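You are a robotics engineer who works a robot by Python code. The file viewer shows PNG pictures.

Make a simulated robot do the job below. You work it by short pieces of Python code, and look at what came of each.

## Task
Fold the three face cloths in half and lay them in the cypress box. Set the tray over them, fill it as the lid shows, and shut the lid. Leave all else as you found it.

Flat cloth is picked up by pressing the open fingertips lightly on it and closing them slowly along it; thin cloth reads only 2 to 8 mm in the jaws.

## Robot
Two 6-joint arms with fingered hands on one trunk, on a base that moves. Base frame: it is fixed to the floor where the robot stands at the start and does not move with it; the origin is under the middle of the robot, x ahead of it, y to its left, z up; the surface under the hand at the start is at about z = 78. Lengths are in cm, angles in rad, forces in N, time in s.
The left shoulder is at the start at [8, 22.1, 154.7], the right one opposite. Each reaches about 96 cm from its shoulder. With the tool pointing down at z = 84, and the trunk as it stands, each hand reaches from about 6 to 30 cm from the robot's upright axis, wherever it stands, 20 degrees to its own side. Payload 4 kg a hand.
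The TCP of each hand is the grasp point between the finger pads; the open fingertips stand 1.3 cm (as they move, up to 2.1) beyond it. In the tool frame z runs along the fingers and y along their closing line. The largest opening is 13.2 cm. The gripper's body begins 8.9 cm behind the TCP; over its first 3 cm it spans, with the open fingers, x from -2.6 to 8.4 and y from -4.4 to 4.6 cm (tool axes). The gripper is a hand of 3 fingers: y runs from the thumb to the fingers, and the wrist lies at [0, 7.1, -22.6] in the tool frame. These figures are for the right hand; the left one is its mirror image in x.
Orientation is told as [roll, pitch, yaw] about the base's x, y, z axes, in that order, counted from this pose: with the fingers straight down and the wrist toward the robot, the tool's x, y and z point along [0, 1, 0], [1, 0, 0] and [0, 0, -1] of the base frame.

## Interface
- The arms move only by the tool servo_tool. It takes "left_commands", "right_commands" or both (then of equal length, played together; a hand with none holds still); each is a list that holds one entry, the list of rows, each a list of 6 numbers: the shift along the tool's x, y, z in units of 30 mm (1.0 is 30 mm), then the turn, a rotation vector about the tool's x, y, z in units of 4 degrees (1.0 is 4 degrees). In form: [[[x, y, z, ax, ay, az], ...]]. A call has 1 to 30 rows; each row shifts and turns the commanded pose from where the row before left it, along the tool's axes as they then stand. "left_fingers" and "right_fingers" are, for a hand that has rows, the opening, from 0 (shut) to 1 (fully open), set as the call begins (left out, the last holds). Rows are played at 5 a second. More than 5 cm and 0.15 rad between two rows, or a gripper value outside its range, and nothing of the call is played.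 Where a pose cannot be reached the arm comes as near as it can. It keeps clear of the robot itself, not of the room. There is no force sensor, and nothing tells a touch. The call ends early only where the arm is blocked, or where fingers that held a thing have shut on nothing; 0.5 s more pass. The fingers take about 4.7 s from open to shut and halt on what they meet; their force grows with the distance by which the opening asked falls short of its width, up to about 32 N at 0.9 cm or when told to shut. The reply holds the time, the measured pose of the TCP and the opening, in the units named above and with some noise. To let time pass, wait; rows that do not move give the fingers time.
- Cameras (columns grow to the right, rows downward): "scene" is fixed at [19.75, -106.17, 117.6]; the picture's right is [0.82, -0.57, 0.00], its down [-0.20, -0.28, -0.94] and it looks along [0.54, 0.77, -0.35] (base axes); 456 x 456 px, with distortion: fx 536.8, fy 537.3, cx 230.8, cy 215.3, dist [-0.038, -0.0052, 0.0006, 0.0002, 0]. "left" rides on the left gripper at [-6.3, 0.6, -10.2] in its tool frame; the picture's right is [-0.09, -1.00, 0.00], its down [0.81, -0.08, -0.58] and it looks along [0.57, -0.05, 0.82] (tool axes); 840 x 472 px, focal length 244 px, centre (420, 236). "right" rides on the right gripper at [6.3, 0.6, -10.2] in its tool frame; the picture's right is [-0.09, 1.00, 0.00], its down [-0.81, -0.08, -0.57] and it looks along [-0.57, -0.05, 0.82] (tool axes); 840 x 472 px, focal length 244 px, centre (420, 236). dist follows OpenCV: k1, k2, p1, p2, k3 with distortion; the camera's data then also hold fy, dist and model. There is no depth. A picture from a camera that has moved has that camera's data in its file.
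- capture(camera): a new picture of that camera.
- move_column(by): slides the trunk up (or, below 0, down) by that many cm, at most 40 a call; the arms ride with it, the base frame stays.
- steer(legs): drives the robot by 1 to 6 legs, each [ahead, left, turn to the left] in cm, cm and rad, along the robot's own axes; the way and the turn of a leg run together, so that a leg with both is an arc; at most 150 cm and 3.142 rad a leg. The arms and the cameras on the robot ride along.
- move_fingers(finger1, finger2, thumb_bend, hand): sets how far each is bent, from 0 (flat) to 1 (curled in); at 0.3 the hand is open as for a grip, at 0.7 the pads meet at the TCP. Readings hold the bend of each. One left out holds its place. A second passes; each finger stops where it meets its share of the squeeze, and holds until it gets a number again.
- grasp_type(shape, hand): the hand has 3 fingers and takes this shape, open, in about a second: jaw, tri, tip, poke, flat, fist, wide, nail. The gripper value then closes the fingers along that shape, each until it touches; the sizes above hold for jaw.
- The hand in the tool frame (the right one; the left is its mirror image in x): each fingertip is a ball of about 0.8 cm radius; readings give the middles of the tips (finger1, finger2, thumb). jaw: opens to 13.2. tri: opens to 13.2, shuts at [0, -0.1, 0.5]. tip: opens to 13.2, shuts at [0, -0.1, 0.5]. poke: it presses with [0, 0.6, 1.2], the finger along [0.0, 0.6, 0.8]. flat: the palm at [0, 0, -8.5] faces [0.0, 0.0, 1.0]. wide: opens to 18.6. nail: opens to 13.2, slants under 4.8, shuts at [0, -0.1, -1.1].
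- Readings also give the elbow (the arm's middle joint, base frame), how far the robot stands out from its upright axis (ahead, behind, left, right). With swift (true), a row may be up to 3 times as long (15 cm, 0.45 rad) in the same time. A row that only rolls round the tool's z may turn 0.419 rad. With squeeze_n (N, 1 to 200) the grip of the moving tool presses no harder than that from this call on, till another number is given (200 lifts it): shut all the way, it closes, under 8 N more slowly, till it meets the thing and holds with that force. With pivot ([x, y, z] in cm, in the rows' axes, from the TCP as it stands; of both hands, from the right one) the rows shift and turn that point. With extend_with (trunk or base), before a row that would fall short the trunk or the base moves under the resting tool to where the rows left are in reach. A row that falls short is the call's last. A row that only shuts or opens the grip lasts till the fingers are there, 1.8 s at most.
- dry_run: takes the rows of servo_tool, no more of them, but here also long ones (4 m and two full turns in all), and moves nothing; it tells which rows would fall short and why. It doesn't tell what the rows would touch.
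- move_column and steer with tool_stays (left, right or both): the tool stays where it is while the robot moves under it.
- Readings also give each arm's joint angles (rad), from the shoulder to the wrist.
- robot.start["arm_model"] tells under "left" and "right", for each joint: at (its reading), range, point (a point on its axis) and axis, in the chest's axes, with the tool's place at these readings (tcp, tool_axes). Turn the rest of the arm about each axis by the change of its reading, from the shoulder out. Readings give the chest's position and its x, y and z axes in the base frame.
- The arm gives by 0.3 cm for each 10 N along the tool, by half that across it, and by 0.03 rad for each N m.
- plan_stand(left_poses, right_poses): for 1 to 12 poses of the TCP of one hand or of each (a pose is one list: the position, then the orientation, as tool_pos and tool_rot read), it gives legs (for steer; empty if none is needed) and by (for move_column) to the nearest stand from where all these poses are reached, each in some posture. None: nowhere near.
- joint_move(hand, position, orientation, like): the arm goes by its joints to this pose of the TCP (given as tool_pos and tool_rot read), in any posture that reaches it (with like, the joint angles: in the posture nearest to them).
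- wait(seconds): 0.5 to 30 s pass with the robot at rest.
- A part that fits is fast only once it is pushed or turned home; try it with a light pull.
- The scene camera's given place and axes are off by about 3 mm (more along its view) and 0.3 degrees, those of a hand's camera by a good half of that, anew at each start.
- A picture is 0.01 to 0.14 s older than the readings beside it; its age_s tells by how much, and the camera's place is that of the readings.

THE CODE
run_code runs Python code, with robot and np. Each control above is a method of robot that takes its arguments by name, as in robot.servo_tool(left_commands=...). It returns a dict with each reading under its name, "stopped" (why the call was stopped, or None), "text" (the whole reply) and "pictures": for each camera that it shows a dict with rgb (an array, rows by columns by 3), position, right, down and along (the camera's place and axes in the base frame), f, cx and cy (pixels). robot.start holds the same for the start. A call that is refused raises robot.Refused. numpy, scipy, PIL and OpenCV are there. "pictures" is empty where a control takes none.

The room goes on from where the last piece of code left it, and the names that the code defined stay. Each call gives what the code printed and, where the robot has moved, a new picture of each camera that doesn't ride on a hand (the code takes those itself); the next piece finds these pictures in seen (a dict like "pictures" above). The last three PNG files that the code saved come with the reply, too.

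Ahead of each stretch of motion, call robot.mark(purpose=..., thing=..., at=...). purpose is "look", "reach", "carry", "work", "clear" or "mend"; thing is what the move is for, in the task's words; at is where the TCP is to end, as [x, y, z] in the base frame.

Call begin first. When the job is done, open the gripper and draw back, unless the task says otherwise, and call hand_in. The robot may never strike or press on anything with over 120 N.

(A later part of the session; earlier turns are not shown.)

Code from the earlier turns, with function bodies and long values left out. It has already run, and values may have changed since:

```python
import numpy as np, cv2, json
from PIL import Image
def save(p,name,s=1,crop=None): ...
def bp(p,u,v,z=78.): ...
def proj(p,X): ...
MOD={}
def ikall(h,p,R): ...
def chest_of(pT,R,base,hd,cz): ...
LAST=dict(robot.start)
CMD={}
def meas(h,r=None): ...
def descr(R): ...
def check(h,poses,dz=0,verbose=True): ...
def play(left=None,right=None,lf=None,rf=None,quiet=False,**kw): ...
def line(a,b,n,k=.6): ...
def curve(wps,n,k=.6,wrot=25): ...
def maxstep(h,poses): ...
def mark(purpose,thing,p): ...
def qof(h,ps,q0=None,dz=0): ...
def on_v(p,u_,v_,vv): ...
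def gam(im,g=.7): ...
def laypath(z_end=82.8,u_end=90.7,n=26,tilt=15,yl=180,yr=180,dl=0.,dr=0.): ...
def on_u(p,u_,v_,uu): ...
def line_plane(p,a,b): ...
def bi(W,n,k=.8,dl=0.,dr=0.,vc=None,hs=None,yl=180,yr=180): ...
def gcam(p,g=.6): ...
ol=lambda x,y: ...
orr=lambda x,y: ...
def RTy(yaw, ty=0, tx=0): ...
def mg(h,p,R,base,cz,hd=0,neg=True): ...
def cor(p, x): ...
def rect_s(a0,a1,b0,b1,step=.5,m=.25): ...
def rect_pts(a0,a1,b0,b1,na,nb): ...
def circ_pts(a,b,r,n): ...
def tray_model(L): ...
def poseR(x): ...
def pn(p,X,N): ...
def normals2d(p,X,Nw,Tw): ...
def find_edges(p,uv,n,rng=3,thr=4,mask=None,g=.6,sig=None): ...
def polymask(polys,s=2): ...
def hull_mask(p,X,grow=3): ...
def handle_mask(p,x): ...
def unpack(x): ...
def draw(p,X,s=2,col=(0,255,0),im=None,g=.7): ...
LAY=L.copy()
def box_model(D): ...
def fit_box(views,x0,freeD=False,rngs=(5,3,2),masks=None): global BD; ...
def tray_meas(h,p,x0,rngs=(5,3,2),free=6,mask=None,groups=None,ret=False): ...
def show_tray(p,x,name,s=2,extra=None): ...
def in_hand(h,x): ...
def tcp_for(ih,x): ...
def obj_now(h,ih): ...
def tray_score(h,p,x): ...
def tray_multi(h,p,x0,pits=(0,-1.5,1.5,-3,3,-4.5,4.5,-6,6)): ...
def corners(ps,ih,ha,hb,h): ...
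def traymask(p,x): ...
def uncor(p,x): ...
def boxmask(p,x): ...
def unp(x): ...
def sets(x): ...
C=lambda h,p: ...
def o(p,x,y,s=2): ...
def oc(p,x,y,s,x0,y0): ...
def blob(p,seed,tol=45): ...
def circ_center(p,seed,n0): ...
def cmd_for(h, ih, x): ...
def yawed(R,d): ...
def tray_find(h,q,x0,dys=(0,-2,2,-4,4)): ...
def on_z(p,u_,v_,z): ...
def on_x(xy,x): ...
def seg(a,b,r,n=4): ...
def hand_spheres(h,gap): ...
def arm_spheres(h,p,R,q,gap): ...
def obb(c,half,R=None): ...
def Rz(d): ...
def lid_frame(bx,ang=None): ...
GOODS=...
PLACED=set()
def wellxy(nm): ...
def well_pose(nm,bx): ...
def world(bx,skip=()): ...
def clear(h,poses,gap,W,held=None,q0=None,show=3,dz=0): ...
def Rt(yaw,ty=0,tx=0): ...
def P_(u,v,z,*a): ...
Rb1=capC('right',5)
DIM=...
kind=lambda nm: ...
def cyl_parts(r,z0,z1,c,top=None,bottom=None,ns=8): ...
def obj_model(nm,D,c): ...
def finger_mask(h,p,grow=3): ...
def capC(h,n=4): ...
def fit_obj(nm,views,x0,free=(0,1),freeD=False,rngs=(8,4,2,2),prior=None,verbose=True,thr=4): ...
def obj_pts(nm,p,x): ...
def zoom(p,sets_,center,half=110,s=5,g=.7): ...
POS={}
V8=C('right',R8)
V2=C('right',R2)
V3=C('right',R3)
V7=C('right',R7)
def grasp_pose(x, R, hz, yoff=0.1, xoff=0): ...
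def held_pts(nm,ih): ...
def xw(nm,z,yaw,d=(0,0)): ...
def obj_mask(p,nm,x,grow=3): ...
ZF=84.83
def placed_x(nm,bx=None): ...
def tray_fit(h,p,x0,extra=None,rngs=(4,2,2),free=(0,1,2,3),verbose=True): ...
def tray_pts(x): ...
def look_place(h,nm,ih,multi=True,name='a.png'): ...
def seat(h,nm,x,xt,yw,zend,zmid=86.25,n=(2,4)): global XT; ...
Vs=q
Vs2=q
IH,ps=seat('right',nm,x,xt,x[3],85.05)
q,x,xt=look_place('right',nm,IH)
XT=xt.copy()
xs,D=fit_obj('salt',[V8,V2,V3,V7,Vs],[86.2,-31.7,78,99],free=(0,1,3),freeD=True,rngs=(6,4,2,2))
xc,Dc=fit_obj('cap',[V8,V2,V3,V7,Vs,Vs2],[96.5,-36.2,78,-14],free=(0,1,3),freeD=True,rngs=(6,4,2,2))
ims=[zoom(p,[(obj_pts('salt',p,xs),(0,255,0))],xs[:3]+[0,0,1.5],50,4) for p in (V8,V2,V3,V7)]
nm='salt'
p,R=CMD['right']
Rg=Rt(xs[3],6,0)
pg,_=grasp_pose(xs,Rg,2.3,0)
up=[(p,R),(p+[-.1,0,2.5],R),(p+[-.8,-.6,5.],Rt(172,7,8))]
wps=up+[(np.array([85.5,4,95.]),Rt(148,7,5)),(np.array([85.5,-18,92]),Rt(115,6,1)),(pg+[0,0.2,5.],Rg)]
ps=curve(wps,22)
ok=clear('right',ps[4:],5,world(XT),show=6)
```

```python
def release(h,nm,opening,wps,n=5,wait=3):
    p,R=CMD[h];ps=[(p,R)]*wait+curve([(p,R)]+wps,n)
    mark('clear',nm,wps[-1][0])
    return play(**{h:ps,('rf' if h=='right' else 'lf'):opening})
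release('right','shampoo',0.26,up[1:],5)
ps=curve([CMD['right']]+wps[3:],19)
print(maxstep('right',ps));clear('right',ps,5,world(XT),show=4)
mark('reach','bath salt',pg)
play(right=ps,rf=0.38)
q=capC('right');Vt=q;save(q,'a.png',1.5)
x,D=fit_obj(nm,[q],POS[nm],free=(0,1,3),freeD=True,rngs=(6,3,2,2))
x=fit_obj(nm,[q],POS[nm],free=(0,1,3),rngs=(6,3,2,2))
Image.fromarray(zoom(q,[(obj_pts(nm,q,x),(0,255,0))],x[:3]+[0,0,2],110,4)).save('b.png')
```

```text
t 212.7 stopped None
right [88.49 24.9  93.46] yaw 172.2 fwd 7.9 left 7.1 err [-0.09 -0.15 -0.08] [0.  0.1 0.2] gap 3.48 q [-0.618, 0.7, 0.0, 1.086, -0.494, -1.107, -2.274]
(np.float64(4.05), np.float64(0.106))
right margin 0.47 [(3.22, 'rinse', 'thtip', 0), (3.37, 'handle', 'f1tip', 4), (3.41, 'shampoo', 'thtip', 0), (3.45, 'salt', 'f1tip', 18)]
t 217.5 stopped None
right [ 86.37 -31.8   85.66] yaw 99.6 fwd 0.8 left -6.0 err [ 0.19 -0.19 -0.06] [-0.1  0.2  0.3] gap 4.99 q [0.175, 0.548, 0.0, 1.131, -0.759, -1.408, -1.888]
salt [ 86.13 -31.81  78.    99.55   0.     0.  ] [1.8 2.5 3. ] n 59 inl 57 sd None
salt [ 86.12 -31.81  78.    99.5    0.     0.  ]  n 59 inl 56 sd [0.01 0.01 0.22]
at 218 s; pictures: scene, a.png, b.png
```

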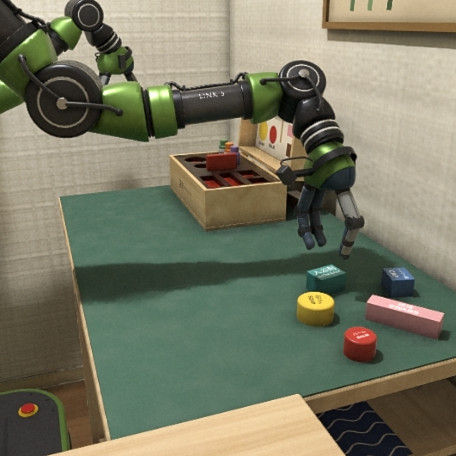

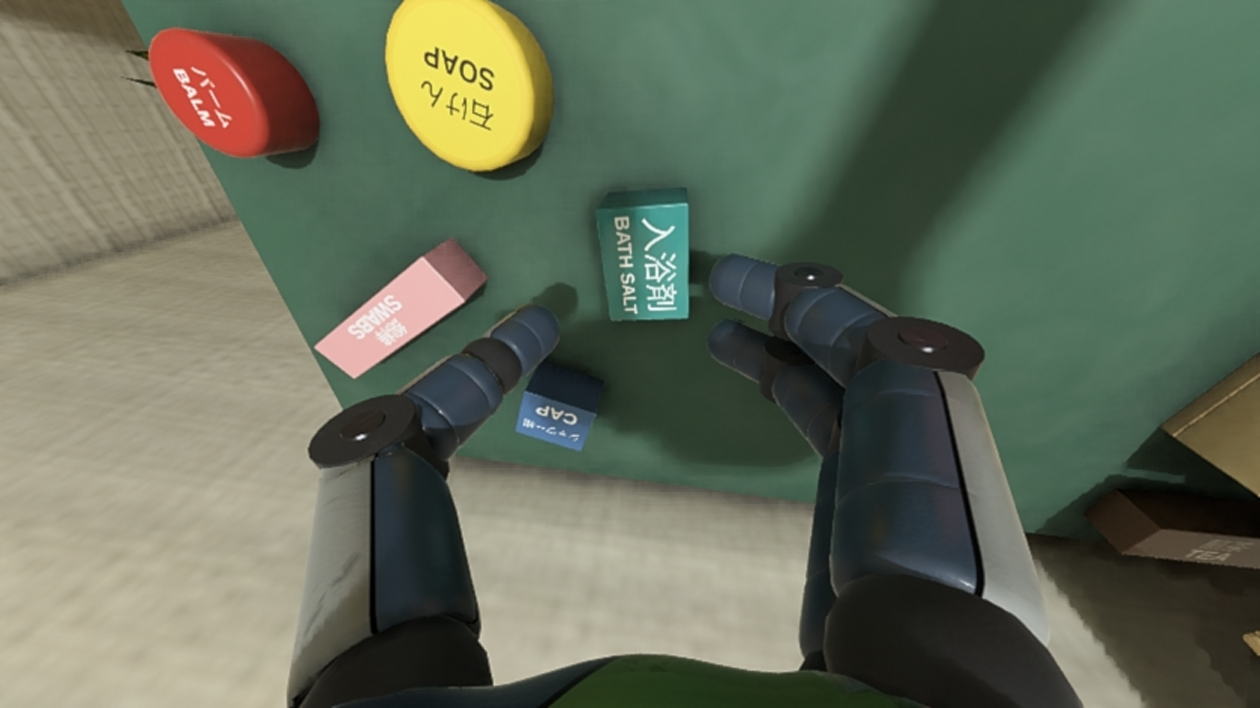

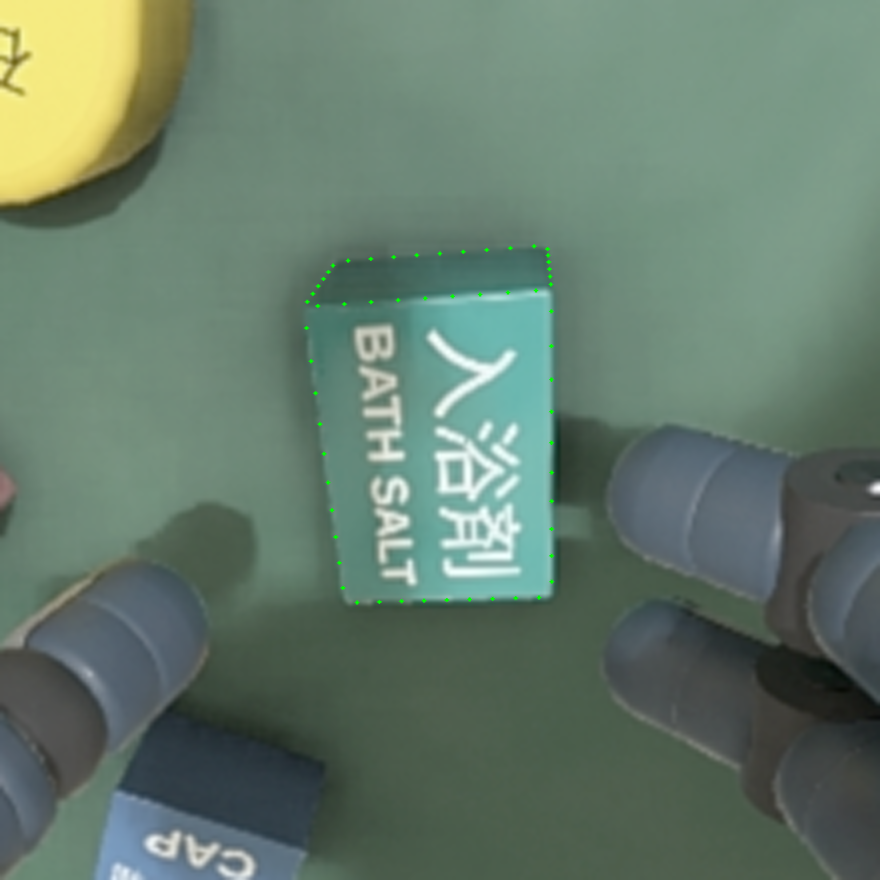

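```python
DIM['salt']=np.array([1.8,2.5,3.0]);DIM['cap']=np.array([1.8,2.1,3.0])
def descend_grip(h,nm,x,Rg,hz,yoff=0,xoff=0,sq=8,n=7,fr=None,kerr=.7):
    pg,_=grasp_pose(x,Rg,hz,yoff,xoff);e=meas(h)[0]-CMD[h][0];pg=pg-np.array([e[0],e[1],0])*kerr
    ps=curve([CMD[h],(pg+[0,0,2.4],Rg),(pg,Rg)],n)
    play(**{h:ps})
    play(**{h:[ps[-1]]*4,('rf' if h=='right' else 'lf'):0},squeeze_n=sq)
    q=capC(h);rnd=kind(nm) in('bottle','soap','balm')
    x=fit_obj(nm,[q],x,free=(0,1,2,4,5) if rnd else (0,1,2,3,4,5),prior=[.5,.5,.06,3,4,4],rngs=(6,3,2,2))
    Image.fromarray(zoom(q,[(obj_pts(nm,q,x),(0,255,0))],x[:3]+[0,0,2],130,4)).save('b.png')
    return q,x
POS[nm]=x;Rg=Rt(x[3]-.3,6,0)
q,x=descend_grip('right',nm,x,Rg,2.3,yoff=-0.05)
print(LAST['right_tips'] if 'right_tips' in LAST else [k for k in LAST.keys()])
```

```text
t 219.4 stopped None
right [ 86.24 -31.68  80.73] yaw 99.6 fwd 0.7 left -6.0 err [ 0.27 -0.09  0.02] [-0.1  0.3  0.4] gap 4.99 q [0.173, 0.557, 0.0, 0.974, -0.784, -1.302, -1.782]
t 221.1 stopped None
right [ 86.23 -31.68  80.71] yaw 99.6 fwd 0.8 left -6.0 err [ 0.26 -0.1  -0.  ] [-0.1  0.2  0.4] gap 3.36 q [0.173, 0.557, 0.0, 0.974, -0.784, -1.3, -1.782]
salt [ 86.21 -31.91  77.99  99.16  -0.55   1.66]  n 54 inl 47 sd [0.01 0.02 0.02 0.23 0.2  0.51]
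['stopped', 'text', 't', 'left_tool_pos', 'left_tool_rot', 'left_finger_gap', 'left_shape', 'left_bend', 'left_fingertips', 'left_joint angles', 'left_elbow', 'right_tool_pos', 'right_tool_rot', 'right_finger_gap', 'right_shape', 'right_bend', 'right_fingertips', 'right_joint angles', 'right_elbow', 'trunk travel left (down, up)', 'robot x, y, heading', 'stands out', 'chest position', 'chest axes', 'pictures', 'arm_model', "left joints allow a turn about the tool's z of", "right joints allow a turn about the tool's z of"]
at 221 s; pictures: scene, b.png
```

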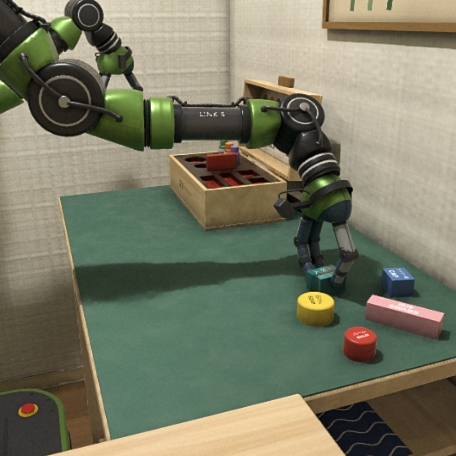

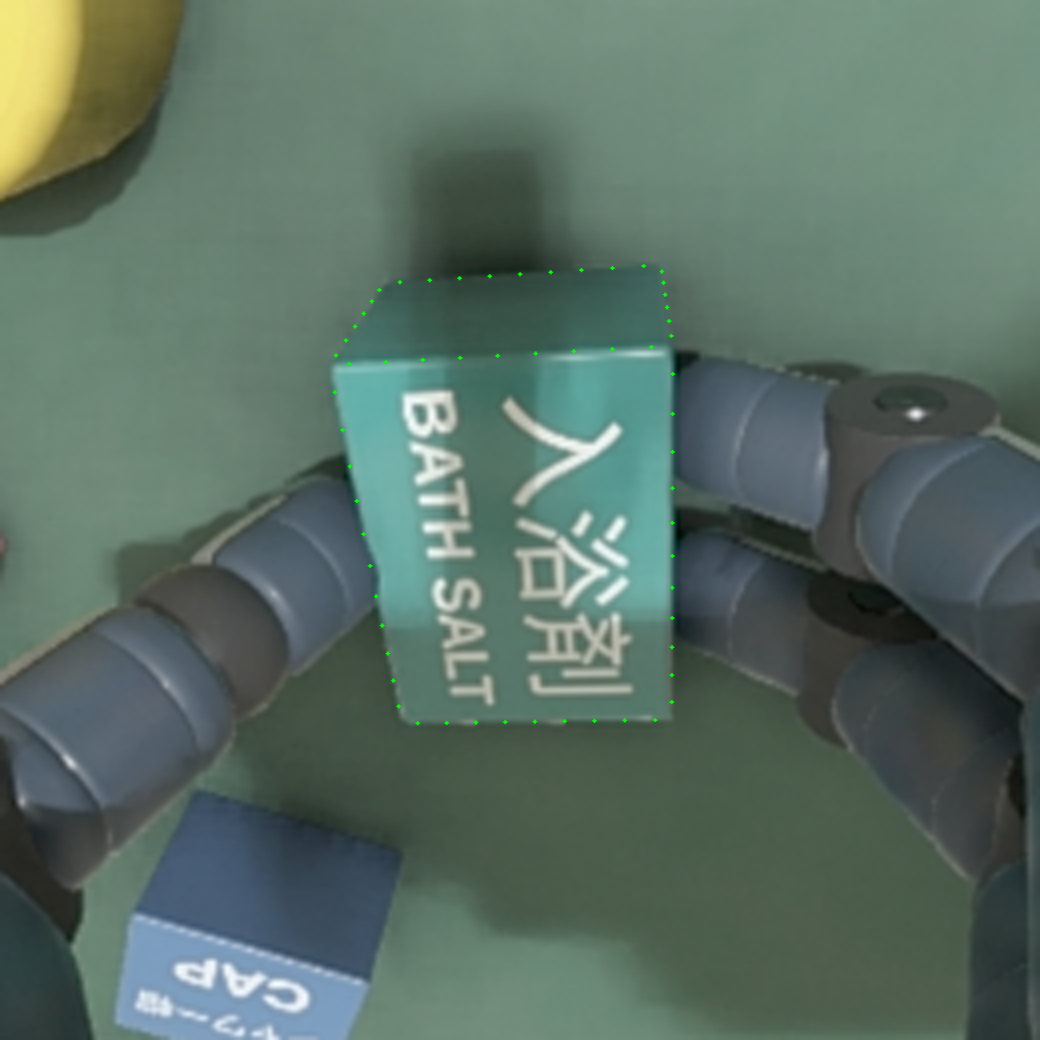

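```python
IH=in_hand('right',x);yw=XT[3]+270
pe,Re=tcp_for(IH,xw(nm,86.55,yw));pe=pe+[.08,.08,0];print(pe,descr(Re))
p,R=CMD['right']
wps=[(p,R),(p+[0,0.3,3.],R),(np.array([86,-22,89.5]),Rt(118,6,0)),(np.array([86.2,-6,92.6]),Rt(156,6,0)),(np.array([87.9,5.8,92.6]),Rt(175,6,0)),(pe+[-.2,-.1,1.8],Re),(pe,Re)]
ps=curve(wps,24)
print(maxstep('right',ps));check('right',ps)
ok=clear('right',ps[3:],3.4,world(XT,(nm,)),held=held_pts(nm,IH),show=7)
```

```text
[89.13457741  9.03258337 89.27276528] yaw 179.7 fwd 4.4 left -0.7
(np.float64(2.59), np.float64(0.104))
right n 24 min margin 0.29 max step 0.07 end q [-0.39  0.53  0.    1.26 -0.33 -1.08 -2.7 ]
right margin 0.29 [(0.52, 'tray', 'HELD', 20), (1.47, 'lidback', 'thtip', 20), (1.52, 'rimb', 'HELD', 20), (1.81, 'handle', 'HELD', 20), (2.31, 'lidr', 'th', 13), (2.89, 'lidfront', 'palm', 19), (3.17, 'rimr', 'HELD', 13)]
at 221 s; pictures: none, as the robot has not moved
```

```python
mark('carry','bath salt',tcp_for(IH,xw(nm,ZF,yw))[0])
play(right=ps)
q,x,xt=look_place('right',nm,IH)
```

```text
t 227.0 stopped None
right [89.19  9.   89.24] yaw 179.7 fwd 4.5 left -0.8 err [ 0.05 -0.03 -0.03] [-0.1 -0.1 -0. ] gap 3.36 q [-0.398, 0.525, 0.0, 1.279, -0.328, -1.094, -2.698]
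salt [ 89.27   8.92  86.6  179.62  -0.25  -0.89]  n 54 inl 51 sd [0.02 0.01 0.02 0.23 0.19 0.46]
tray [ 84.65  13.83  86.04 -90.86] n 110 inl 97
predicted [ 89.33   8.92  86.52 179.21   0.09   0.11] | off well [0.09 0.06] height 0.56 dyaw 0.48
at 227 s; pictures: scene, a.png
```

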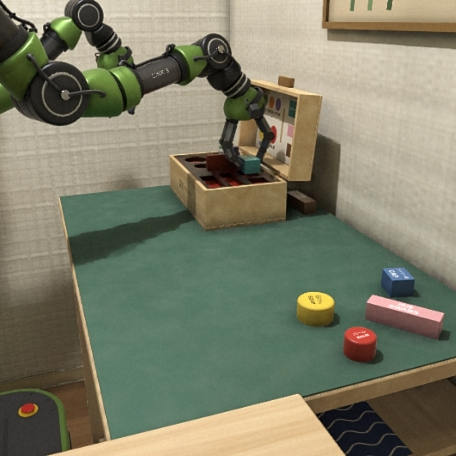

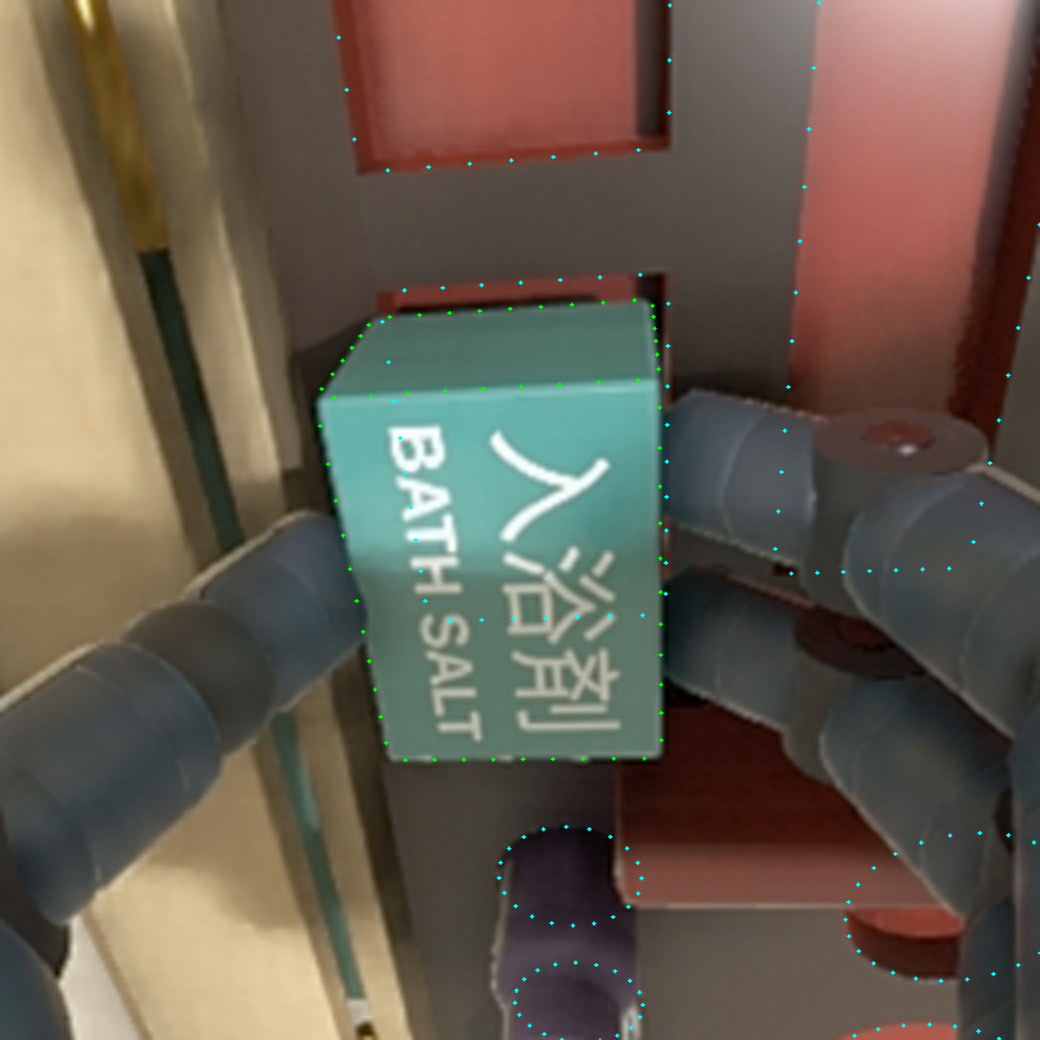

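```python
IH,ps=seat('right',nm,x,xt,xt[3]+270,85.1)
clear('right',ps,3.5,world(XT,(nm,)),show=4);clear('right',ps[-1:],4.3,world(XT,(nm,)),show=4)
play(right=ps)
q,x,xt=look_place('right',nm,IH)
```

```text
shift [-0.13 -0.04 -0.35] yaw 179.3 fwd 5.3 left -1.0
right margin 0.31 [(0.22, 'tray', 'f2tip', 5), (0.4, 'rimb', 'thtip', 5), (0.62, 'lidback', 'th', 5), (2.1, 'handle', 'f2', 5)]
right margin 0.33 [(0.18, 'tray', 'f2tip', 0), (0.2, 'rimb', 'thtip', 0), (0.37, 'lidback', 'thtip', 0), (2.09, 'handle', 'f2', 0)]
t 228.7 stopped None
right [89.08  9.04 88.  ] yaw 179.8 fwd 5.2 left -1.2 err [0.08 0.05 0.22] [-0.2  0.1  0.5] gap 3.38 q [-0.403, 0.513, 0.0, 1.26, -0.347, -1.056, -2.681]
salt [ 89.22   8.58  85.45 178.37  11.84  -0.25]  n 52 inl 51 sd [0.02 0.01 0.02 0.2  0.17 0.46]
tray [ 84.64  13.85  86.04 -90.85] n 91 inl 83
predicted [ 89.2    8.94  85.36 179.69   0.14  -0.21] | off well [ 0.05 -0.31] height -0.6 dyaw -0.78
at 229 s; pictures: scene, a.png
```

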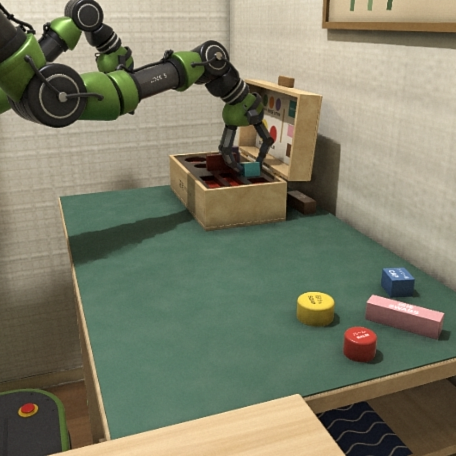

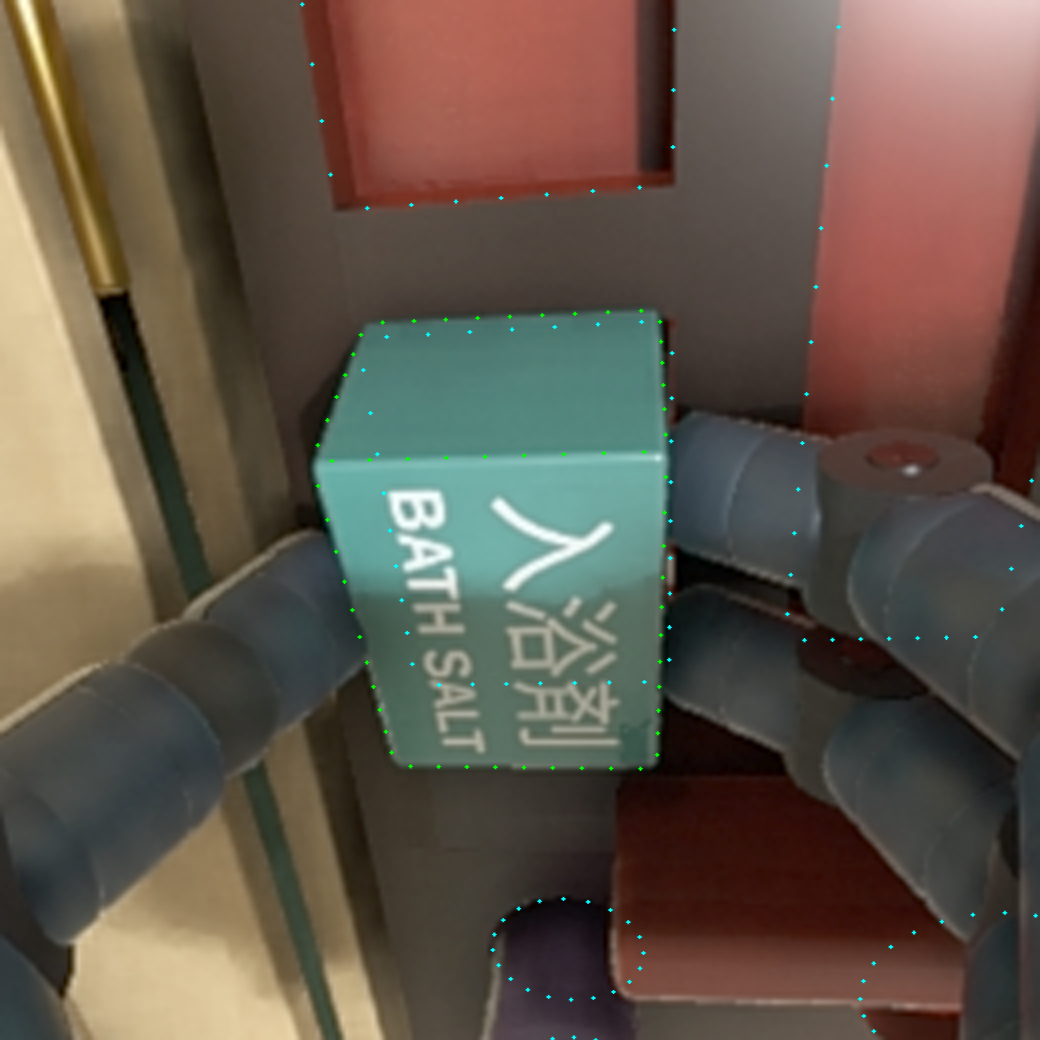

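```python
p,R=CMD['right']
mark('mend','bath salt',p+[0,.25,0])
ps=line((p,R),(p+np.array([-.04,.27,.15]),R),3)
play(right=ps)
q,x,xt=look_place('right',nm,in_hand('right',x))
```

```text
t 229.4 stopped None
right [89.09  9.1  87.96] yaw 179.8 fwd 5.2 left -1.3 err [ 0.12 -0.16  0.03] [-0.3  0.1  0.5] gap 3.38 q [-0.405, 0.515, 0.0, 1.255, -0.351, -1.056, -2.679]
salt [ 89.22   8.59  85.41 178.34  12.94  -0.11]  n 52 inl 51 sd [0.02 0.01 0.02 0.19 0.17 0.46]
tray [ 84.64  13.87  86.05 -90.84] n 90 inl 82
predicted [ 89.22   8.58  85.45 178.37  11.84  -0.25] | off well [ 0.06 -0.31] height -0.64 dyaw -0.82
at 229 s; pictures: scene, a.png
```

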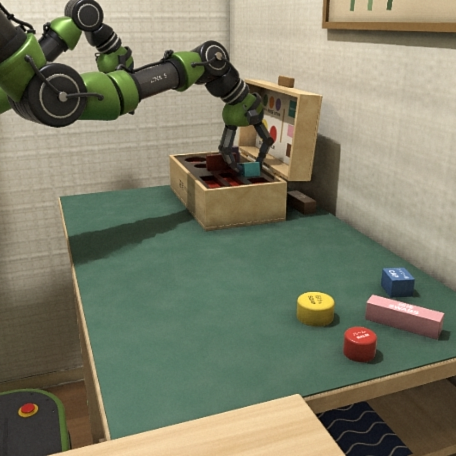

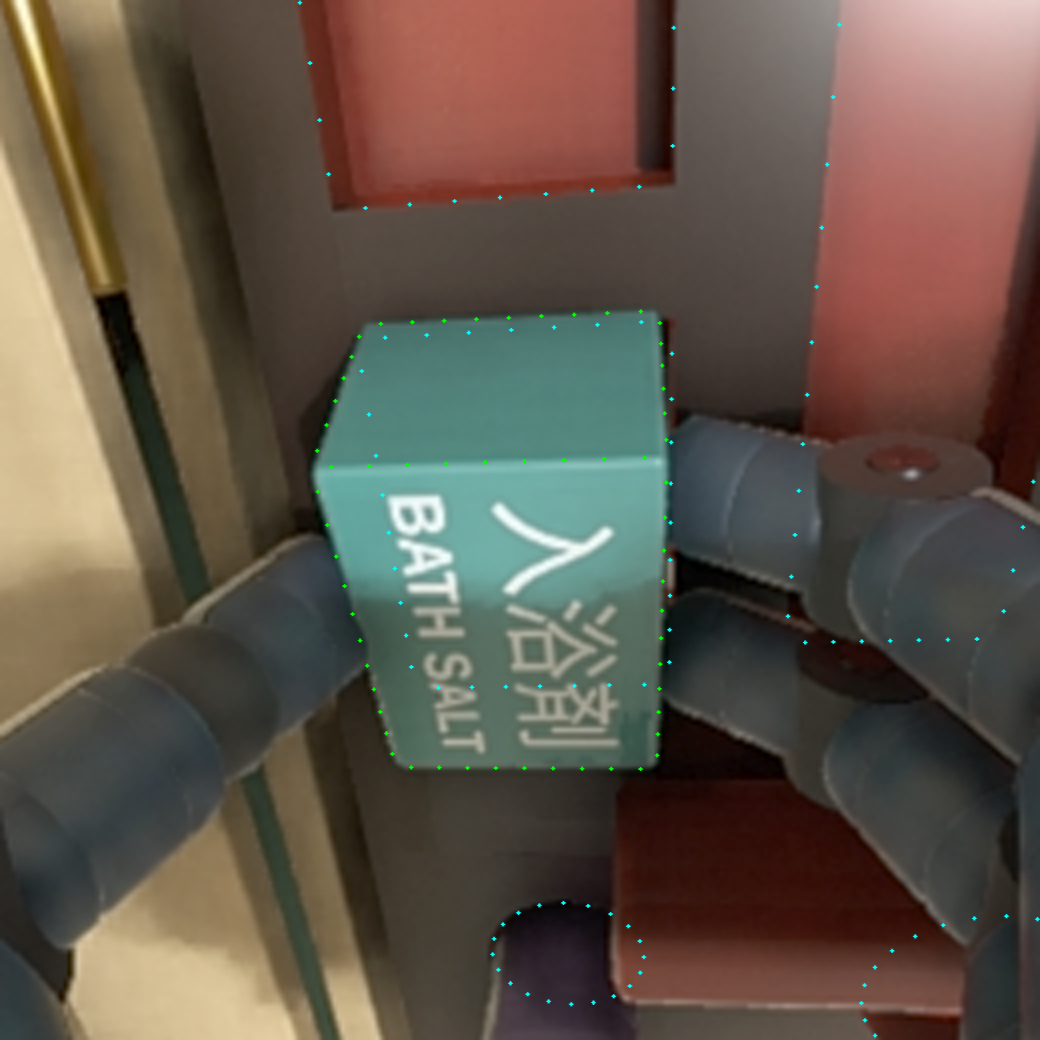

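```python
IH=in_hand('right',x);XT=xt.copy()
xg=xw(nm,85.92,xt[3]+270,(-0.02,0.13));xg[4]=6
tg=tcp_for(IH,xg);print(tg[0]-meas('right')[0],descr(tg[1]))
ps=line(CMD['right'],tg,5)
clear('right',ps,3.5,world(XT,(nm,)),show=4)
play(right=ps)
q,x,xt=look_place('right',nm,IH)
```

```text
[-0.09200746  0.13091175  0.55325537] yaw 180.0 fwd 5.5 left 5.7
right margin 0.29 [(0.47, 'tray', 'f2tip', 0), (0.6, 'rimb', 'thtip', 0), (0.82, 'lidback', 'th', 0), (1.91, 'handle', 'f2', 0)]
t 230.9 stopped None
right [89.07  9.13 88.44] yaw -179.9 fwd 5.5 left 5.5 err [ 0.07 -0.1  -0.07] [-0.2 -0.   0.1] gap 3.38 q [-0.361, 0.482, 0.0, 1.319, -0.215, -1.028, -2.714]
salt [ 89.22   9.05  85.81 179.64   2.32   0.39]  n 51 inl 49 sd [0.02 0.01 0.02 0.25 0.18 0.49]
tray [ 84.64  13.84  86.03 -90.83] n 100 inl 94
predicted [ 89.23   8.93  85.85 179.27   6.15   0.04] | off well [0.04 0.17] height -0.22 dyaw 0.47
at 231 s; pictures: scene, a.png
```

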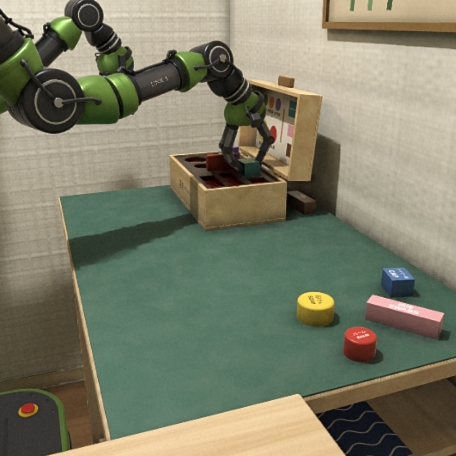

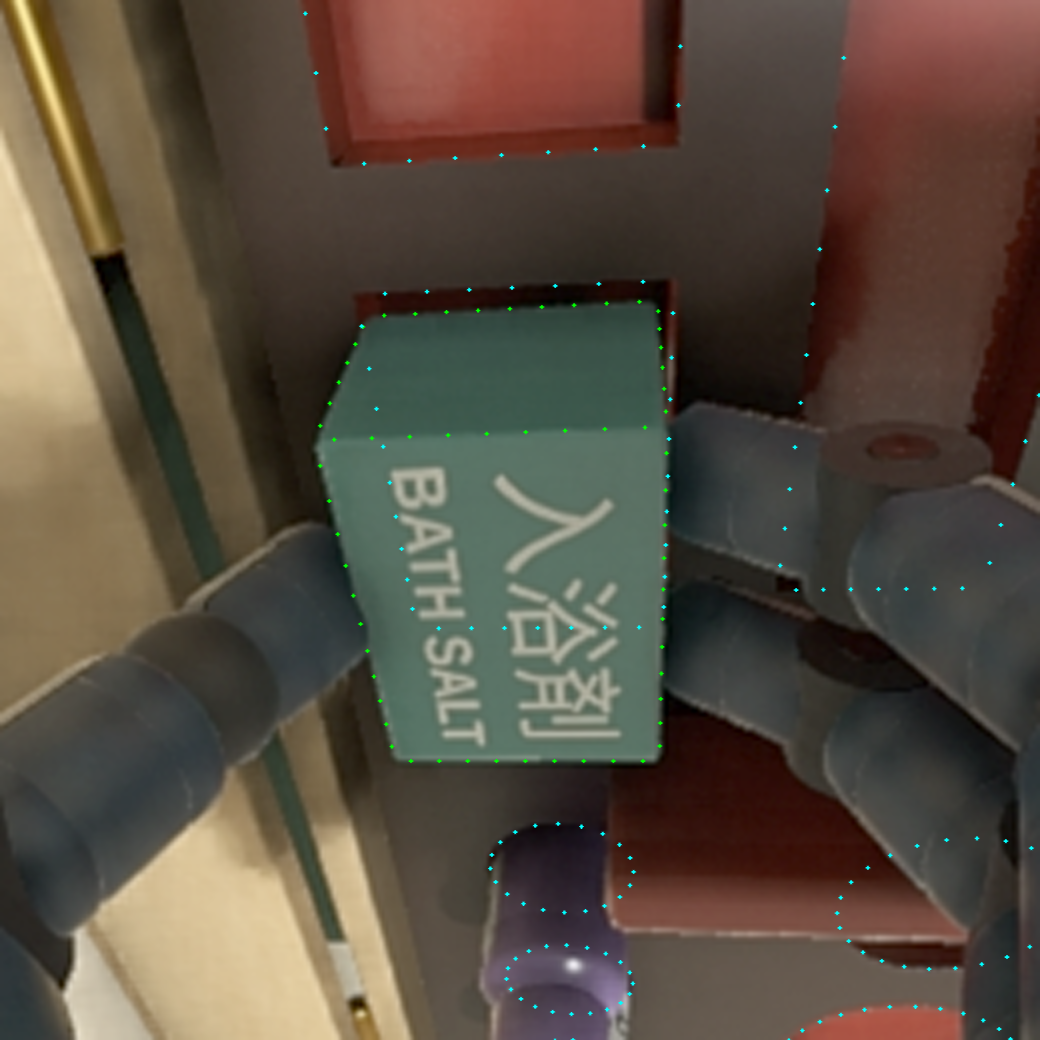

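```python
IH=in_hand('right',x)
p,R=CMD['right'];ps=line((p,R),(p+np.array([-.03,-.08,-.6]),R),3)
clear('right',ps,4.2,world(XT,(nm,)),show=4)
mark('carry','bath salt',ps[-1][0])
play(right=ps)
q,x,xt=look_place('right',nm,IH)
```

```text
right margin 0.29 [(0.22, 'tray', 'f1tip', 2), (0.37, 'rimb', 'thtip', 2), (0.51, 'lidback', 'thtip', 2), (2.08, 'handle', 'f2tip', 0)]
t 232.0 stopped None
right [89.    8.99 87.91] yaw -179.9 fwd 5.5 left 5.6 err [ 0.04 -0.16 -0.  ] [-0.  -0.   0.1] gap 3.38 q [-0.36, 0.476, 0.0, 1.312, -0.215, -1.014, -2.712]
salt [ 89.2    9.    85.22 179.53   1.62   0.61]  n 53 inl 46 sd [0.02 0.02 0.02 0.26 0.18 0.49]
tray [ 84.65  13.85  86.04 -90.83] n 89 inl 80
predicted [ 89.15   8.92  85.28 179.65   2.21   0.39] | off well [0.02 0.11] height -0.81 dyaw 0.36
at 232 s; pictures: scene, a.png
```

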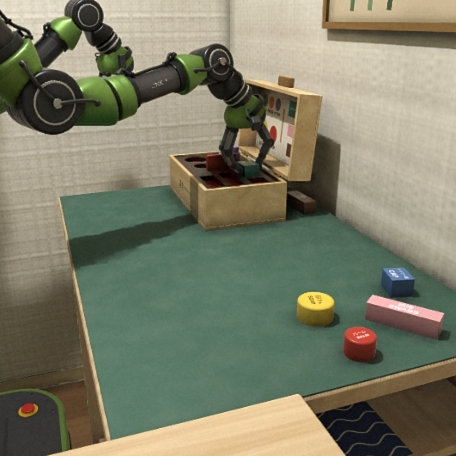

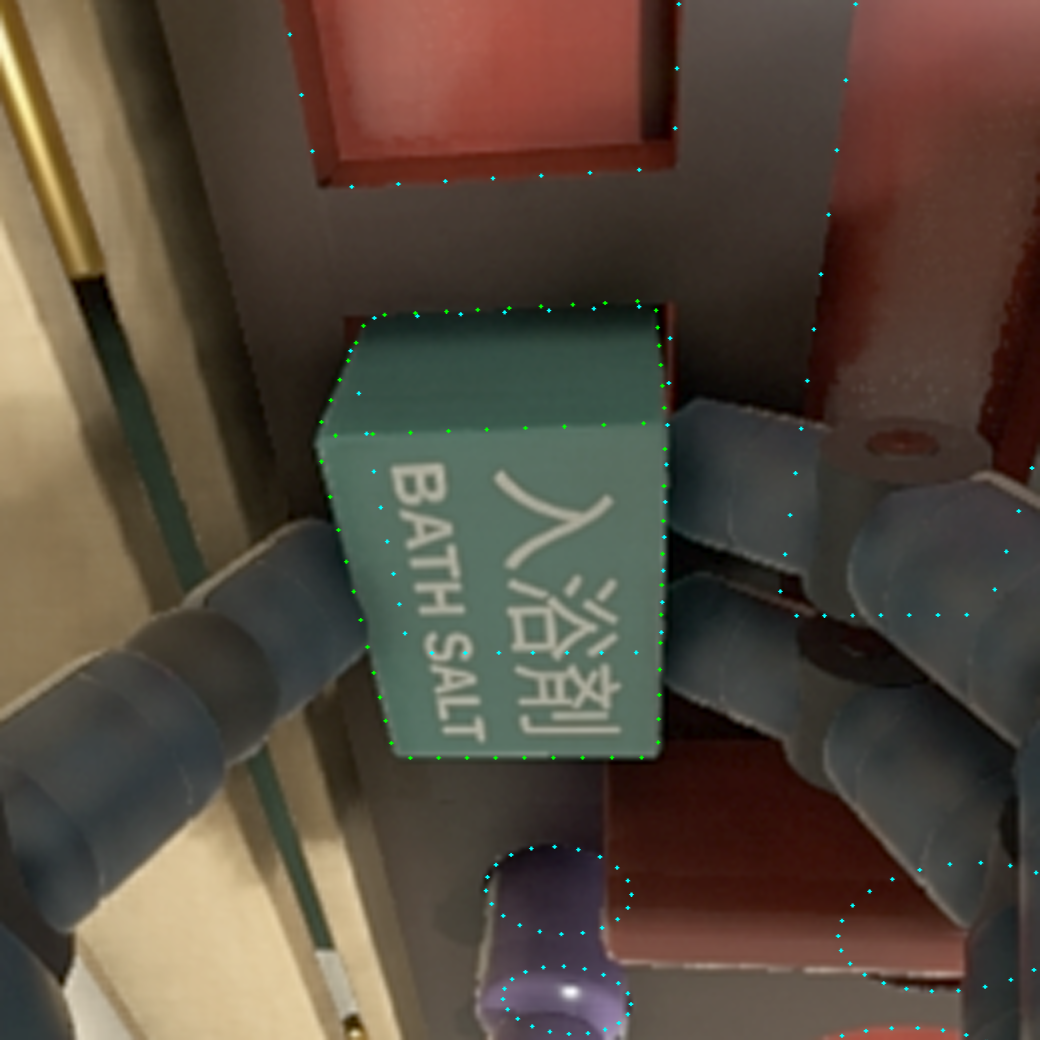

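```python
PLACED.add('salt');XT=xt.copy()
VV=[V8,V2,V3,V7,Vt]
for k,x0,fr in (('soap',[80.4,-38.9,78],(0,1)),('balm',[81.3,-48.7,78],(0,1)),('swabs',[90.8,-45,78,38.3],(0,1,3))):
    x_,D=fit_obj(k,VV,x0,free=fr,freeD=True,rngs=(6,4,2,2));POS[k]=x_
    x2,D2=fit_obj(k,[Vt],x_,free=fr,freeD=True,rngs=(4,2,2))
DIM['tea']=np.array([1.5,4.3,3.0])
xtea=fit_obj('tea',[Vt,Rb1],[99.1,4.2,78,0],free=(0,1,3),rngs=(8,5,3,2))
ims=[zoom(p,[(obj_pts('tea',p,xtea),(0,255,0))],xtea[:3]+[0,-2,1.5],70,4) for p in (Vt,Rb1)]+[zoom(Vt,[(obj_pts(k,Vt,POS[k]),(0,255,0))],POS[k][:3]+[0,0,1.5],70,4) for k in ('swabs','soap')]
Image.fromarray(np.hstack([cv2.resize(i,(450,450)) for i in ims])).save('a.png')
```

```text
soap [ 80.53 -38.87  78.     0.     0.     0.  ] [2.58 2.73] n 134 inl 97 sd [0.01 0.01 0.01 0.02]
soap [ 80.49 -38.91  78.     0.     0.     0.  ] [2.63 2.59] n 37 inl 37 sd [0.01 0.03 0.02 0.07]
balm [ 81.51 -48.78  78.     0.     0.     0.  ] [2.  2.7] n 96 inl 65 sd [0.01 0.01 0.01 0.02]
balm [ 81.51 -48.82  78.     0.     0.     0.  ] [2.02 2.65] n 48 inl 42 sd [0.01 0.02 0.01 0.02]
swabs [ 90.97 -45.07  78.    37.81   0.     0.  ] [1.31 5.01 2.8 ] n 216 inl 157 sd [0.01 0.01 0.1  0.01 0.02 0.02]
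swabs [ 91.03 -45.17  78.    37.81   0.     0.  ] [1.32 5.09 2.67] n 68 inl 67 sd [0.02 0.02 0.1  0.01 0.02 0.03]
tea [99.29  4.2  78.   -3.25  0.    0.  ]  n 68 inl 26 sd [0.01 0.02 0.31]
at 232 s; pictures: a.png
```

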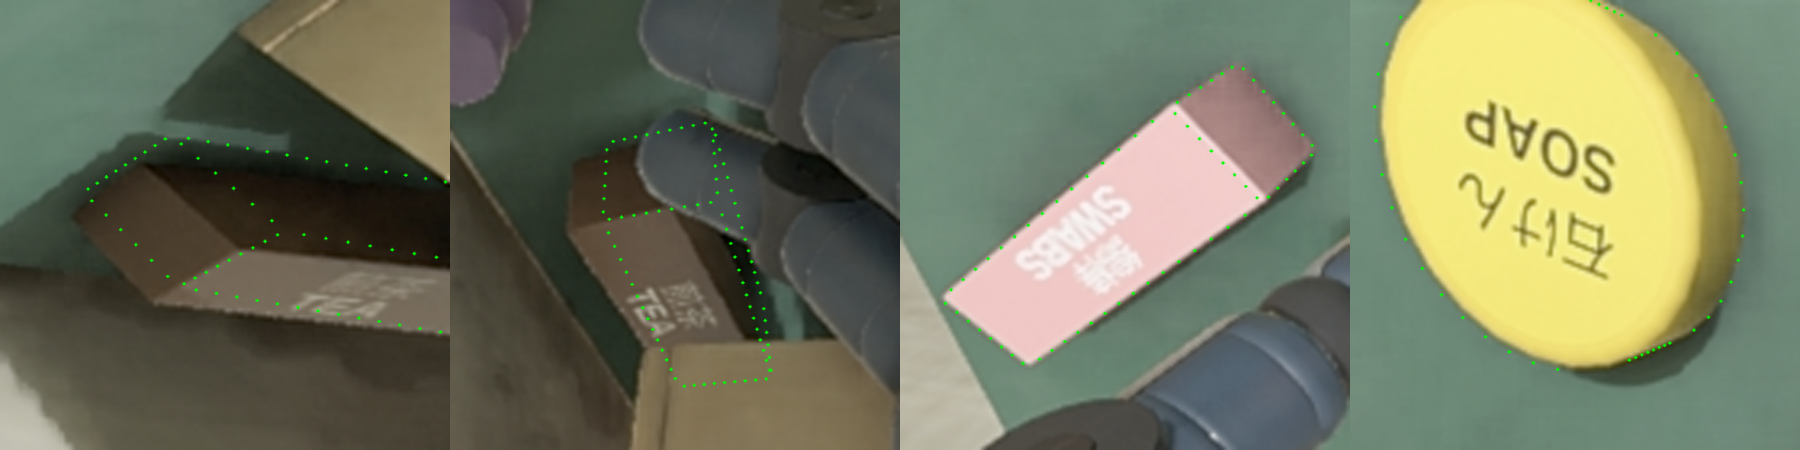

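```python
c=proj(Vt,np.array([xtea[:3]+[0,-2,1.5]]))[0]
def px(a,b): return (c[0]-70+a/450*140,c[1]-70+b/450*140)
for n_,(a,b,z) in dict(tf=(238,250,80.8),tb=(157,302,80.8),bf=(148,166,78),bb=(75,215,78),tf2=(450,268,80.8),tb2=(450,336,80.8)).items(): print(n_,bp(Vt,*px(a,b),z).round(2))
DIM['tea']=np.array([1.5,4.3,2.8])
for x0 in ([100.2,3.6,78,0],[100.4,3.8,78,-3],[100.2,3.5,78,3]):
    xtea,D=fit_obj('tea',[Vt,Rb1],x0,free=(0,1,3),freeD=True,rngs=(4,3,2))
ims=[zoom(p,[(obj_pts('tea',p,xtea),(0,255,0))],xtea[:3]+[0,-2,1.5],70,4) for p in (Vt,Rb1)]
Image.fromarray(np.hstack([cv2.resize(i,(560,560)) for i in ims])).save('a.png')
```

```text
Traceback (most recent call last):
  File "code96", line 4, in <module>
    for n_,(a,b,z) in dict(tf=(238,250,80.8),tb=(157,302,80.8),bf=(148,166,78),bb=(75,215,78),tf2=(450,268,80.8),tb2=(450,336,80.8)).items(): print(n_,bp(Vt,*px(a,b),z).round(2))
                                                                                                                                                              ~~^^^^^
  File "code96", line 3, in px
    def px(a,b): return (c[0]-70+a/450*140,c[1]-70+b/450*140)
                         ~^^^
IndexError: invalid index to scalar variable.
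at 232 s; pictures: none, as the robot has not moved
```

```python
cc_=np.ravel(proj(Vt,xtea[:3]+[0,-2,1.5]))
def px(a,b): return (cc_[0]-70+a/450*140,cc_[1]-70+b/450*140)
for n_,(a,b,z) in dict(tf=(238,250,80.8),tb=(157,302,80.8),bf=(148,166,78),bb=(75,215,78),tf2=(450,268,80.8),tb2=(450,336,80.8)).items(): print(n_,np.round(bp(Vt,*px(a,b),z),2))
DIM['tea']=np.array([1.5,4.3,2.8])
for x0 in ([100.2,3.6,78,0],[100.4,3.8,78,-3],[100.2,3.5,78,3]):
    xtea=fit_obj('tea',[Vt,Rb1],x0,free=(0,1,3),rngs=(4,3,2))
ims=[zoom(p,[(obj_pts('tea',p,xtea),(0,255,0))],xtea[:3]+[0,-2,1.5],70,4) for p in (Vt,Rb1)]
Image.fromarray(np.hstack([cv2.resize(i,(560,560)) for i in ims])).save('a.png')
```

```text
tf [98.7   0.68 80.8 ]
tb [101.56   0.95  80.8 ]
bf [98.86  1.13 78.  ]
bb [101.56   1.12  78.  ]
tf2 [98.27  5.69 80.8 ]
tb2 [101.25   8.76  80.8 ]
tea [100.11   3.29  78.     3.04   0.     0.  ]  n 81 inl 60 sd [0.01 0.02 0.25]
tea [100.07   4.46  78.     2.72   0.     0.  ]  n 97 inl 66 sd [0.01 0.04 0.23]
tea [100.11   3.29  78.     3.06   0.     0.  ]  n 81 inl 61 sd [0.01 0.02 0.25]
at 232 s; pictures: a.png
```

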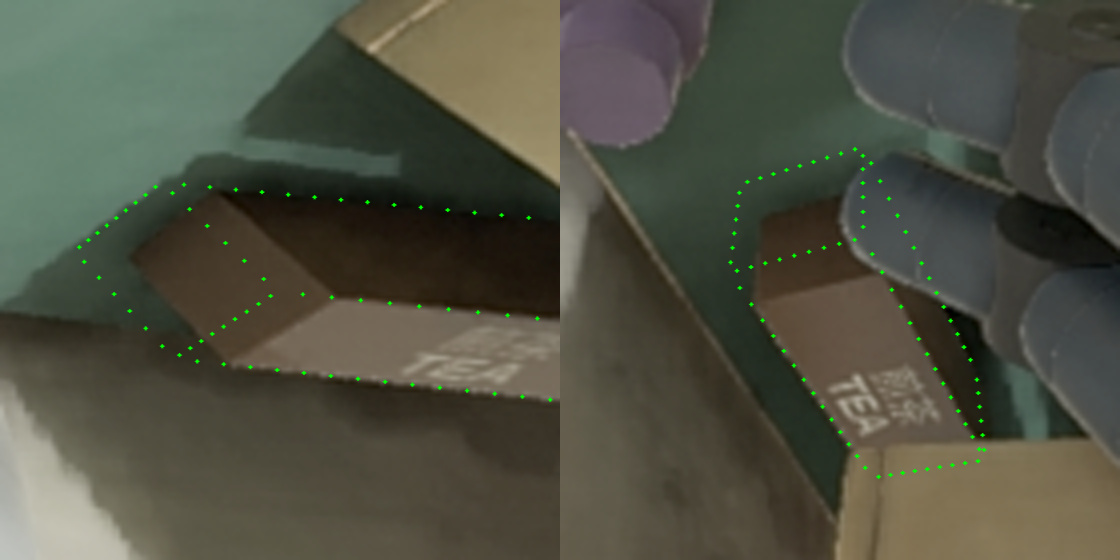

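```python
xtea=fit_obj('tea',[Vt,Rb1],[100.0,5.3,78,3],free=(0,1,3),rngs=(4,3,2));POS['tea']=xtea
DIM['swabs']=np.array([1.3,5.0,2.8]);DIM['soap']=np.array([2.6,2.7]);DIM['balm']=np.array([2.0,2.7])
GOODS['tea']=obb(xtea[:3]+[0,0,1.4],(1.5,4.3,1.4),Rz(xtea[3]))
GOODS['swabs']=obb(POS['swabs'][:3]+[0,0,1.4],(1.3,5,1.4),Rz(POS['swabs'][3]))
def clear_at(h,p,R,gap,W,base,cz=137.6,hd=0,show=3):
    o_=[x for x in ikall(h,*chest_of(p,R,base,hd,cz)) if x[1][3]>0 and abs(x[1][0])<1.87 and abs(x[1][4])<1.6]
    if not o_: return 'no ik'
    S,nm_=hand_spheres(h,gap);S=np.hstack([S[:,:3]@R.T+p,S[:,3:]]);nm_=list(nm_)
    wr=p+R@[0,7.1,-22.6];S=np.vstack([S,np.append(wr,5.3)]);nm_.append('wrist');out=[]
    for k,(c,hf,Rb) in W.items():
        d=np.abs((S[:,:3]-c)@Rb)-hf;dist=np.linalg.norm(np.maximum(d,0),axis=1)+np.minimum(d.max(1),0)-S[:,3];j=dist.argmin();out.append((round(float(dist[j]),2),k,nm_[j]))
    return mg(h,p,R,base,cz,hd,neg=(h=='right'))+' '+str(sorted(out)[:show])
print(MOD['left']['rg'],MOD['right']['rg'])
for bv in (-12,-13.5):
  bx=np.array([86.3,bv,86.04,-90,0,0])
  for base in ((20.4,-5),(20.4,0),(20.4,5)):
    for tx in (0,-5,-10,5):
        R=Rt(xtea[3]-180,5,tx);p,_=grasp_pose(xtea,R,2.1,0)
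        print(bv,base,tx,descr(R),clear_at('left',p,R,4.4,world(bx,('tea',)),base))
```

```text
tea [100.02   5.08  78.     2.91   0.     0.  ]  n 81 inl 61 sd [0.01 0.03 0.21]
[[-1.8675   1.8675 ]
 [-1.15192  2.16421]
 [ 0.       0.     ]
 [ 0.03491  2.56563]
 [-2.86234  2.86234]
 [-2.00713  2.00713]
 [-3.00197  3.00197]] [[-1.8675   1.8675 ]
 [-1.15192  2.16421]
 [ 0.       0.     ]
 [ 0.03491  2.56563]
 [-2.86234  2.86234]
 [-2.00713  2.00713]
 [-3.00197  3.00197]]
-12 (20.4, -5) 0 yaw -177.1 fwd 5.0 left 0.3 no ik
-12 (20.4, -5) -5 yaw -177.1 fwd 5.2 left -4.8 no ik
-12 (20.4, -5) -10 yaw -177.1 fwd 5.5 left -9.8 no ik
-12 (20.4, -5) 5 yaw -177.1 fwd 4.7 left 5.3 no ik
-12 (20.4, 0) 0 yaw -177.1 fwd 5.0 left 0.3 no ik
-12 (20.4, 0) -5 yaw -177.1 fwd 5.2 left -4.8 no ik
-12 (20.4, 0) -10 yaw -177.1 fwd 5.5 left -9.8 no ik
-12 (20.4, 0) 5 yaw -177.1 fwd 4.7 left 5.3 no ik
-12 (20.4, 5) 0 yaw -177.1 fwd 5.0 left 0.3 no ik
-12 (20.4, 5) -5 yaw -177.1 fwd 5.2 left -4.8 no ik
-12 (20.4, 5) -10 yaw -177.1 fwd 5.5 left -9.8 no ik
-12 (20.4, 5) 5 yaw -177.1 fwd 4.7 left 5.3 no ik
-13.5 (20.4, -5) 0 yaw -177.1 fwd 5.0 left 0.3 no ik
-13.5 (20.4, -5) -5 yaw -177.1 fwd 5.2 left -4.8 no ik
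-13.5 (20.4, -5) -10 yaw -177.1 fwd 5.5 left -9.8 no ik
-13.5 (20.4, -5) 5 yaw -177.1 fwd 4.7 left 5.3 no ik
-13.5 (20.4, 0) 0 yaw -177.1 fwd 5.0 left 0.3 no ik
-13.5 (20.4, 0) -5 yaw -177.1 fwd 5.2 left -4.8 no ik
-13.5 (20.4, 0) -10 yaw -177.1 fwd 5.5 left -9.8 no ik
-13.5 (20.4, 0) 5 yaw -177.1 fwd 4.7 left 5.3 no ik
-13.5 (20.4, 5) 0 yaw -177.1 fwd 5.0 left 0.3 no ik
-13.5 (20.4, 5) -5 yaw -177.1 fwd 5.2 left -4.8 no ik
-13.5 (20.4, 5) -10 yaw -177.1 fwd 5.5 left -9.8 no ik
-13.5 (20.4, 5) 5 yaw -177.1 fwd 4.7 left 5.3 no ik
at 232 s; pictures: none, as the robot has not moved
```

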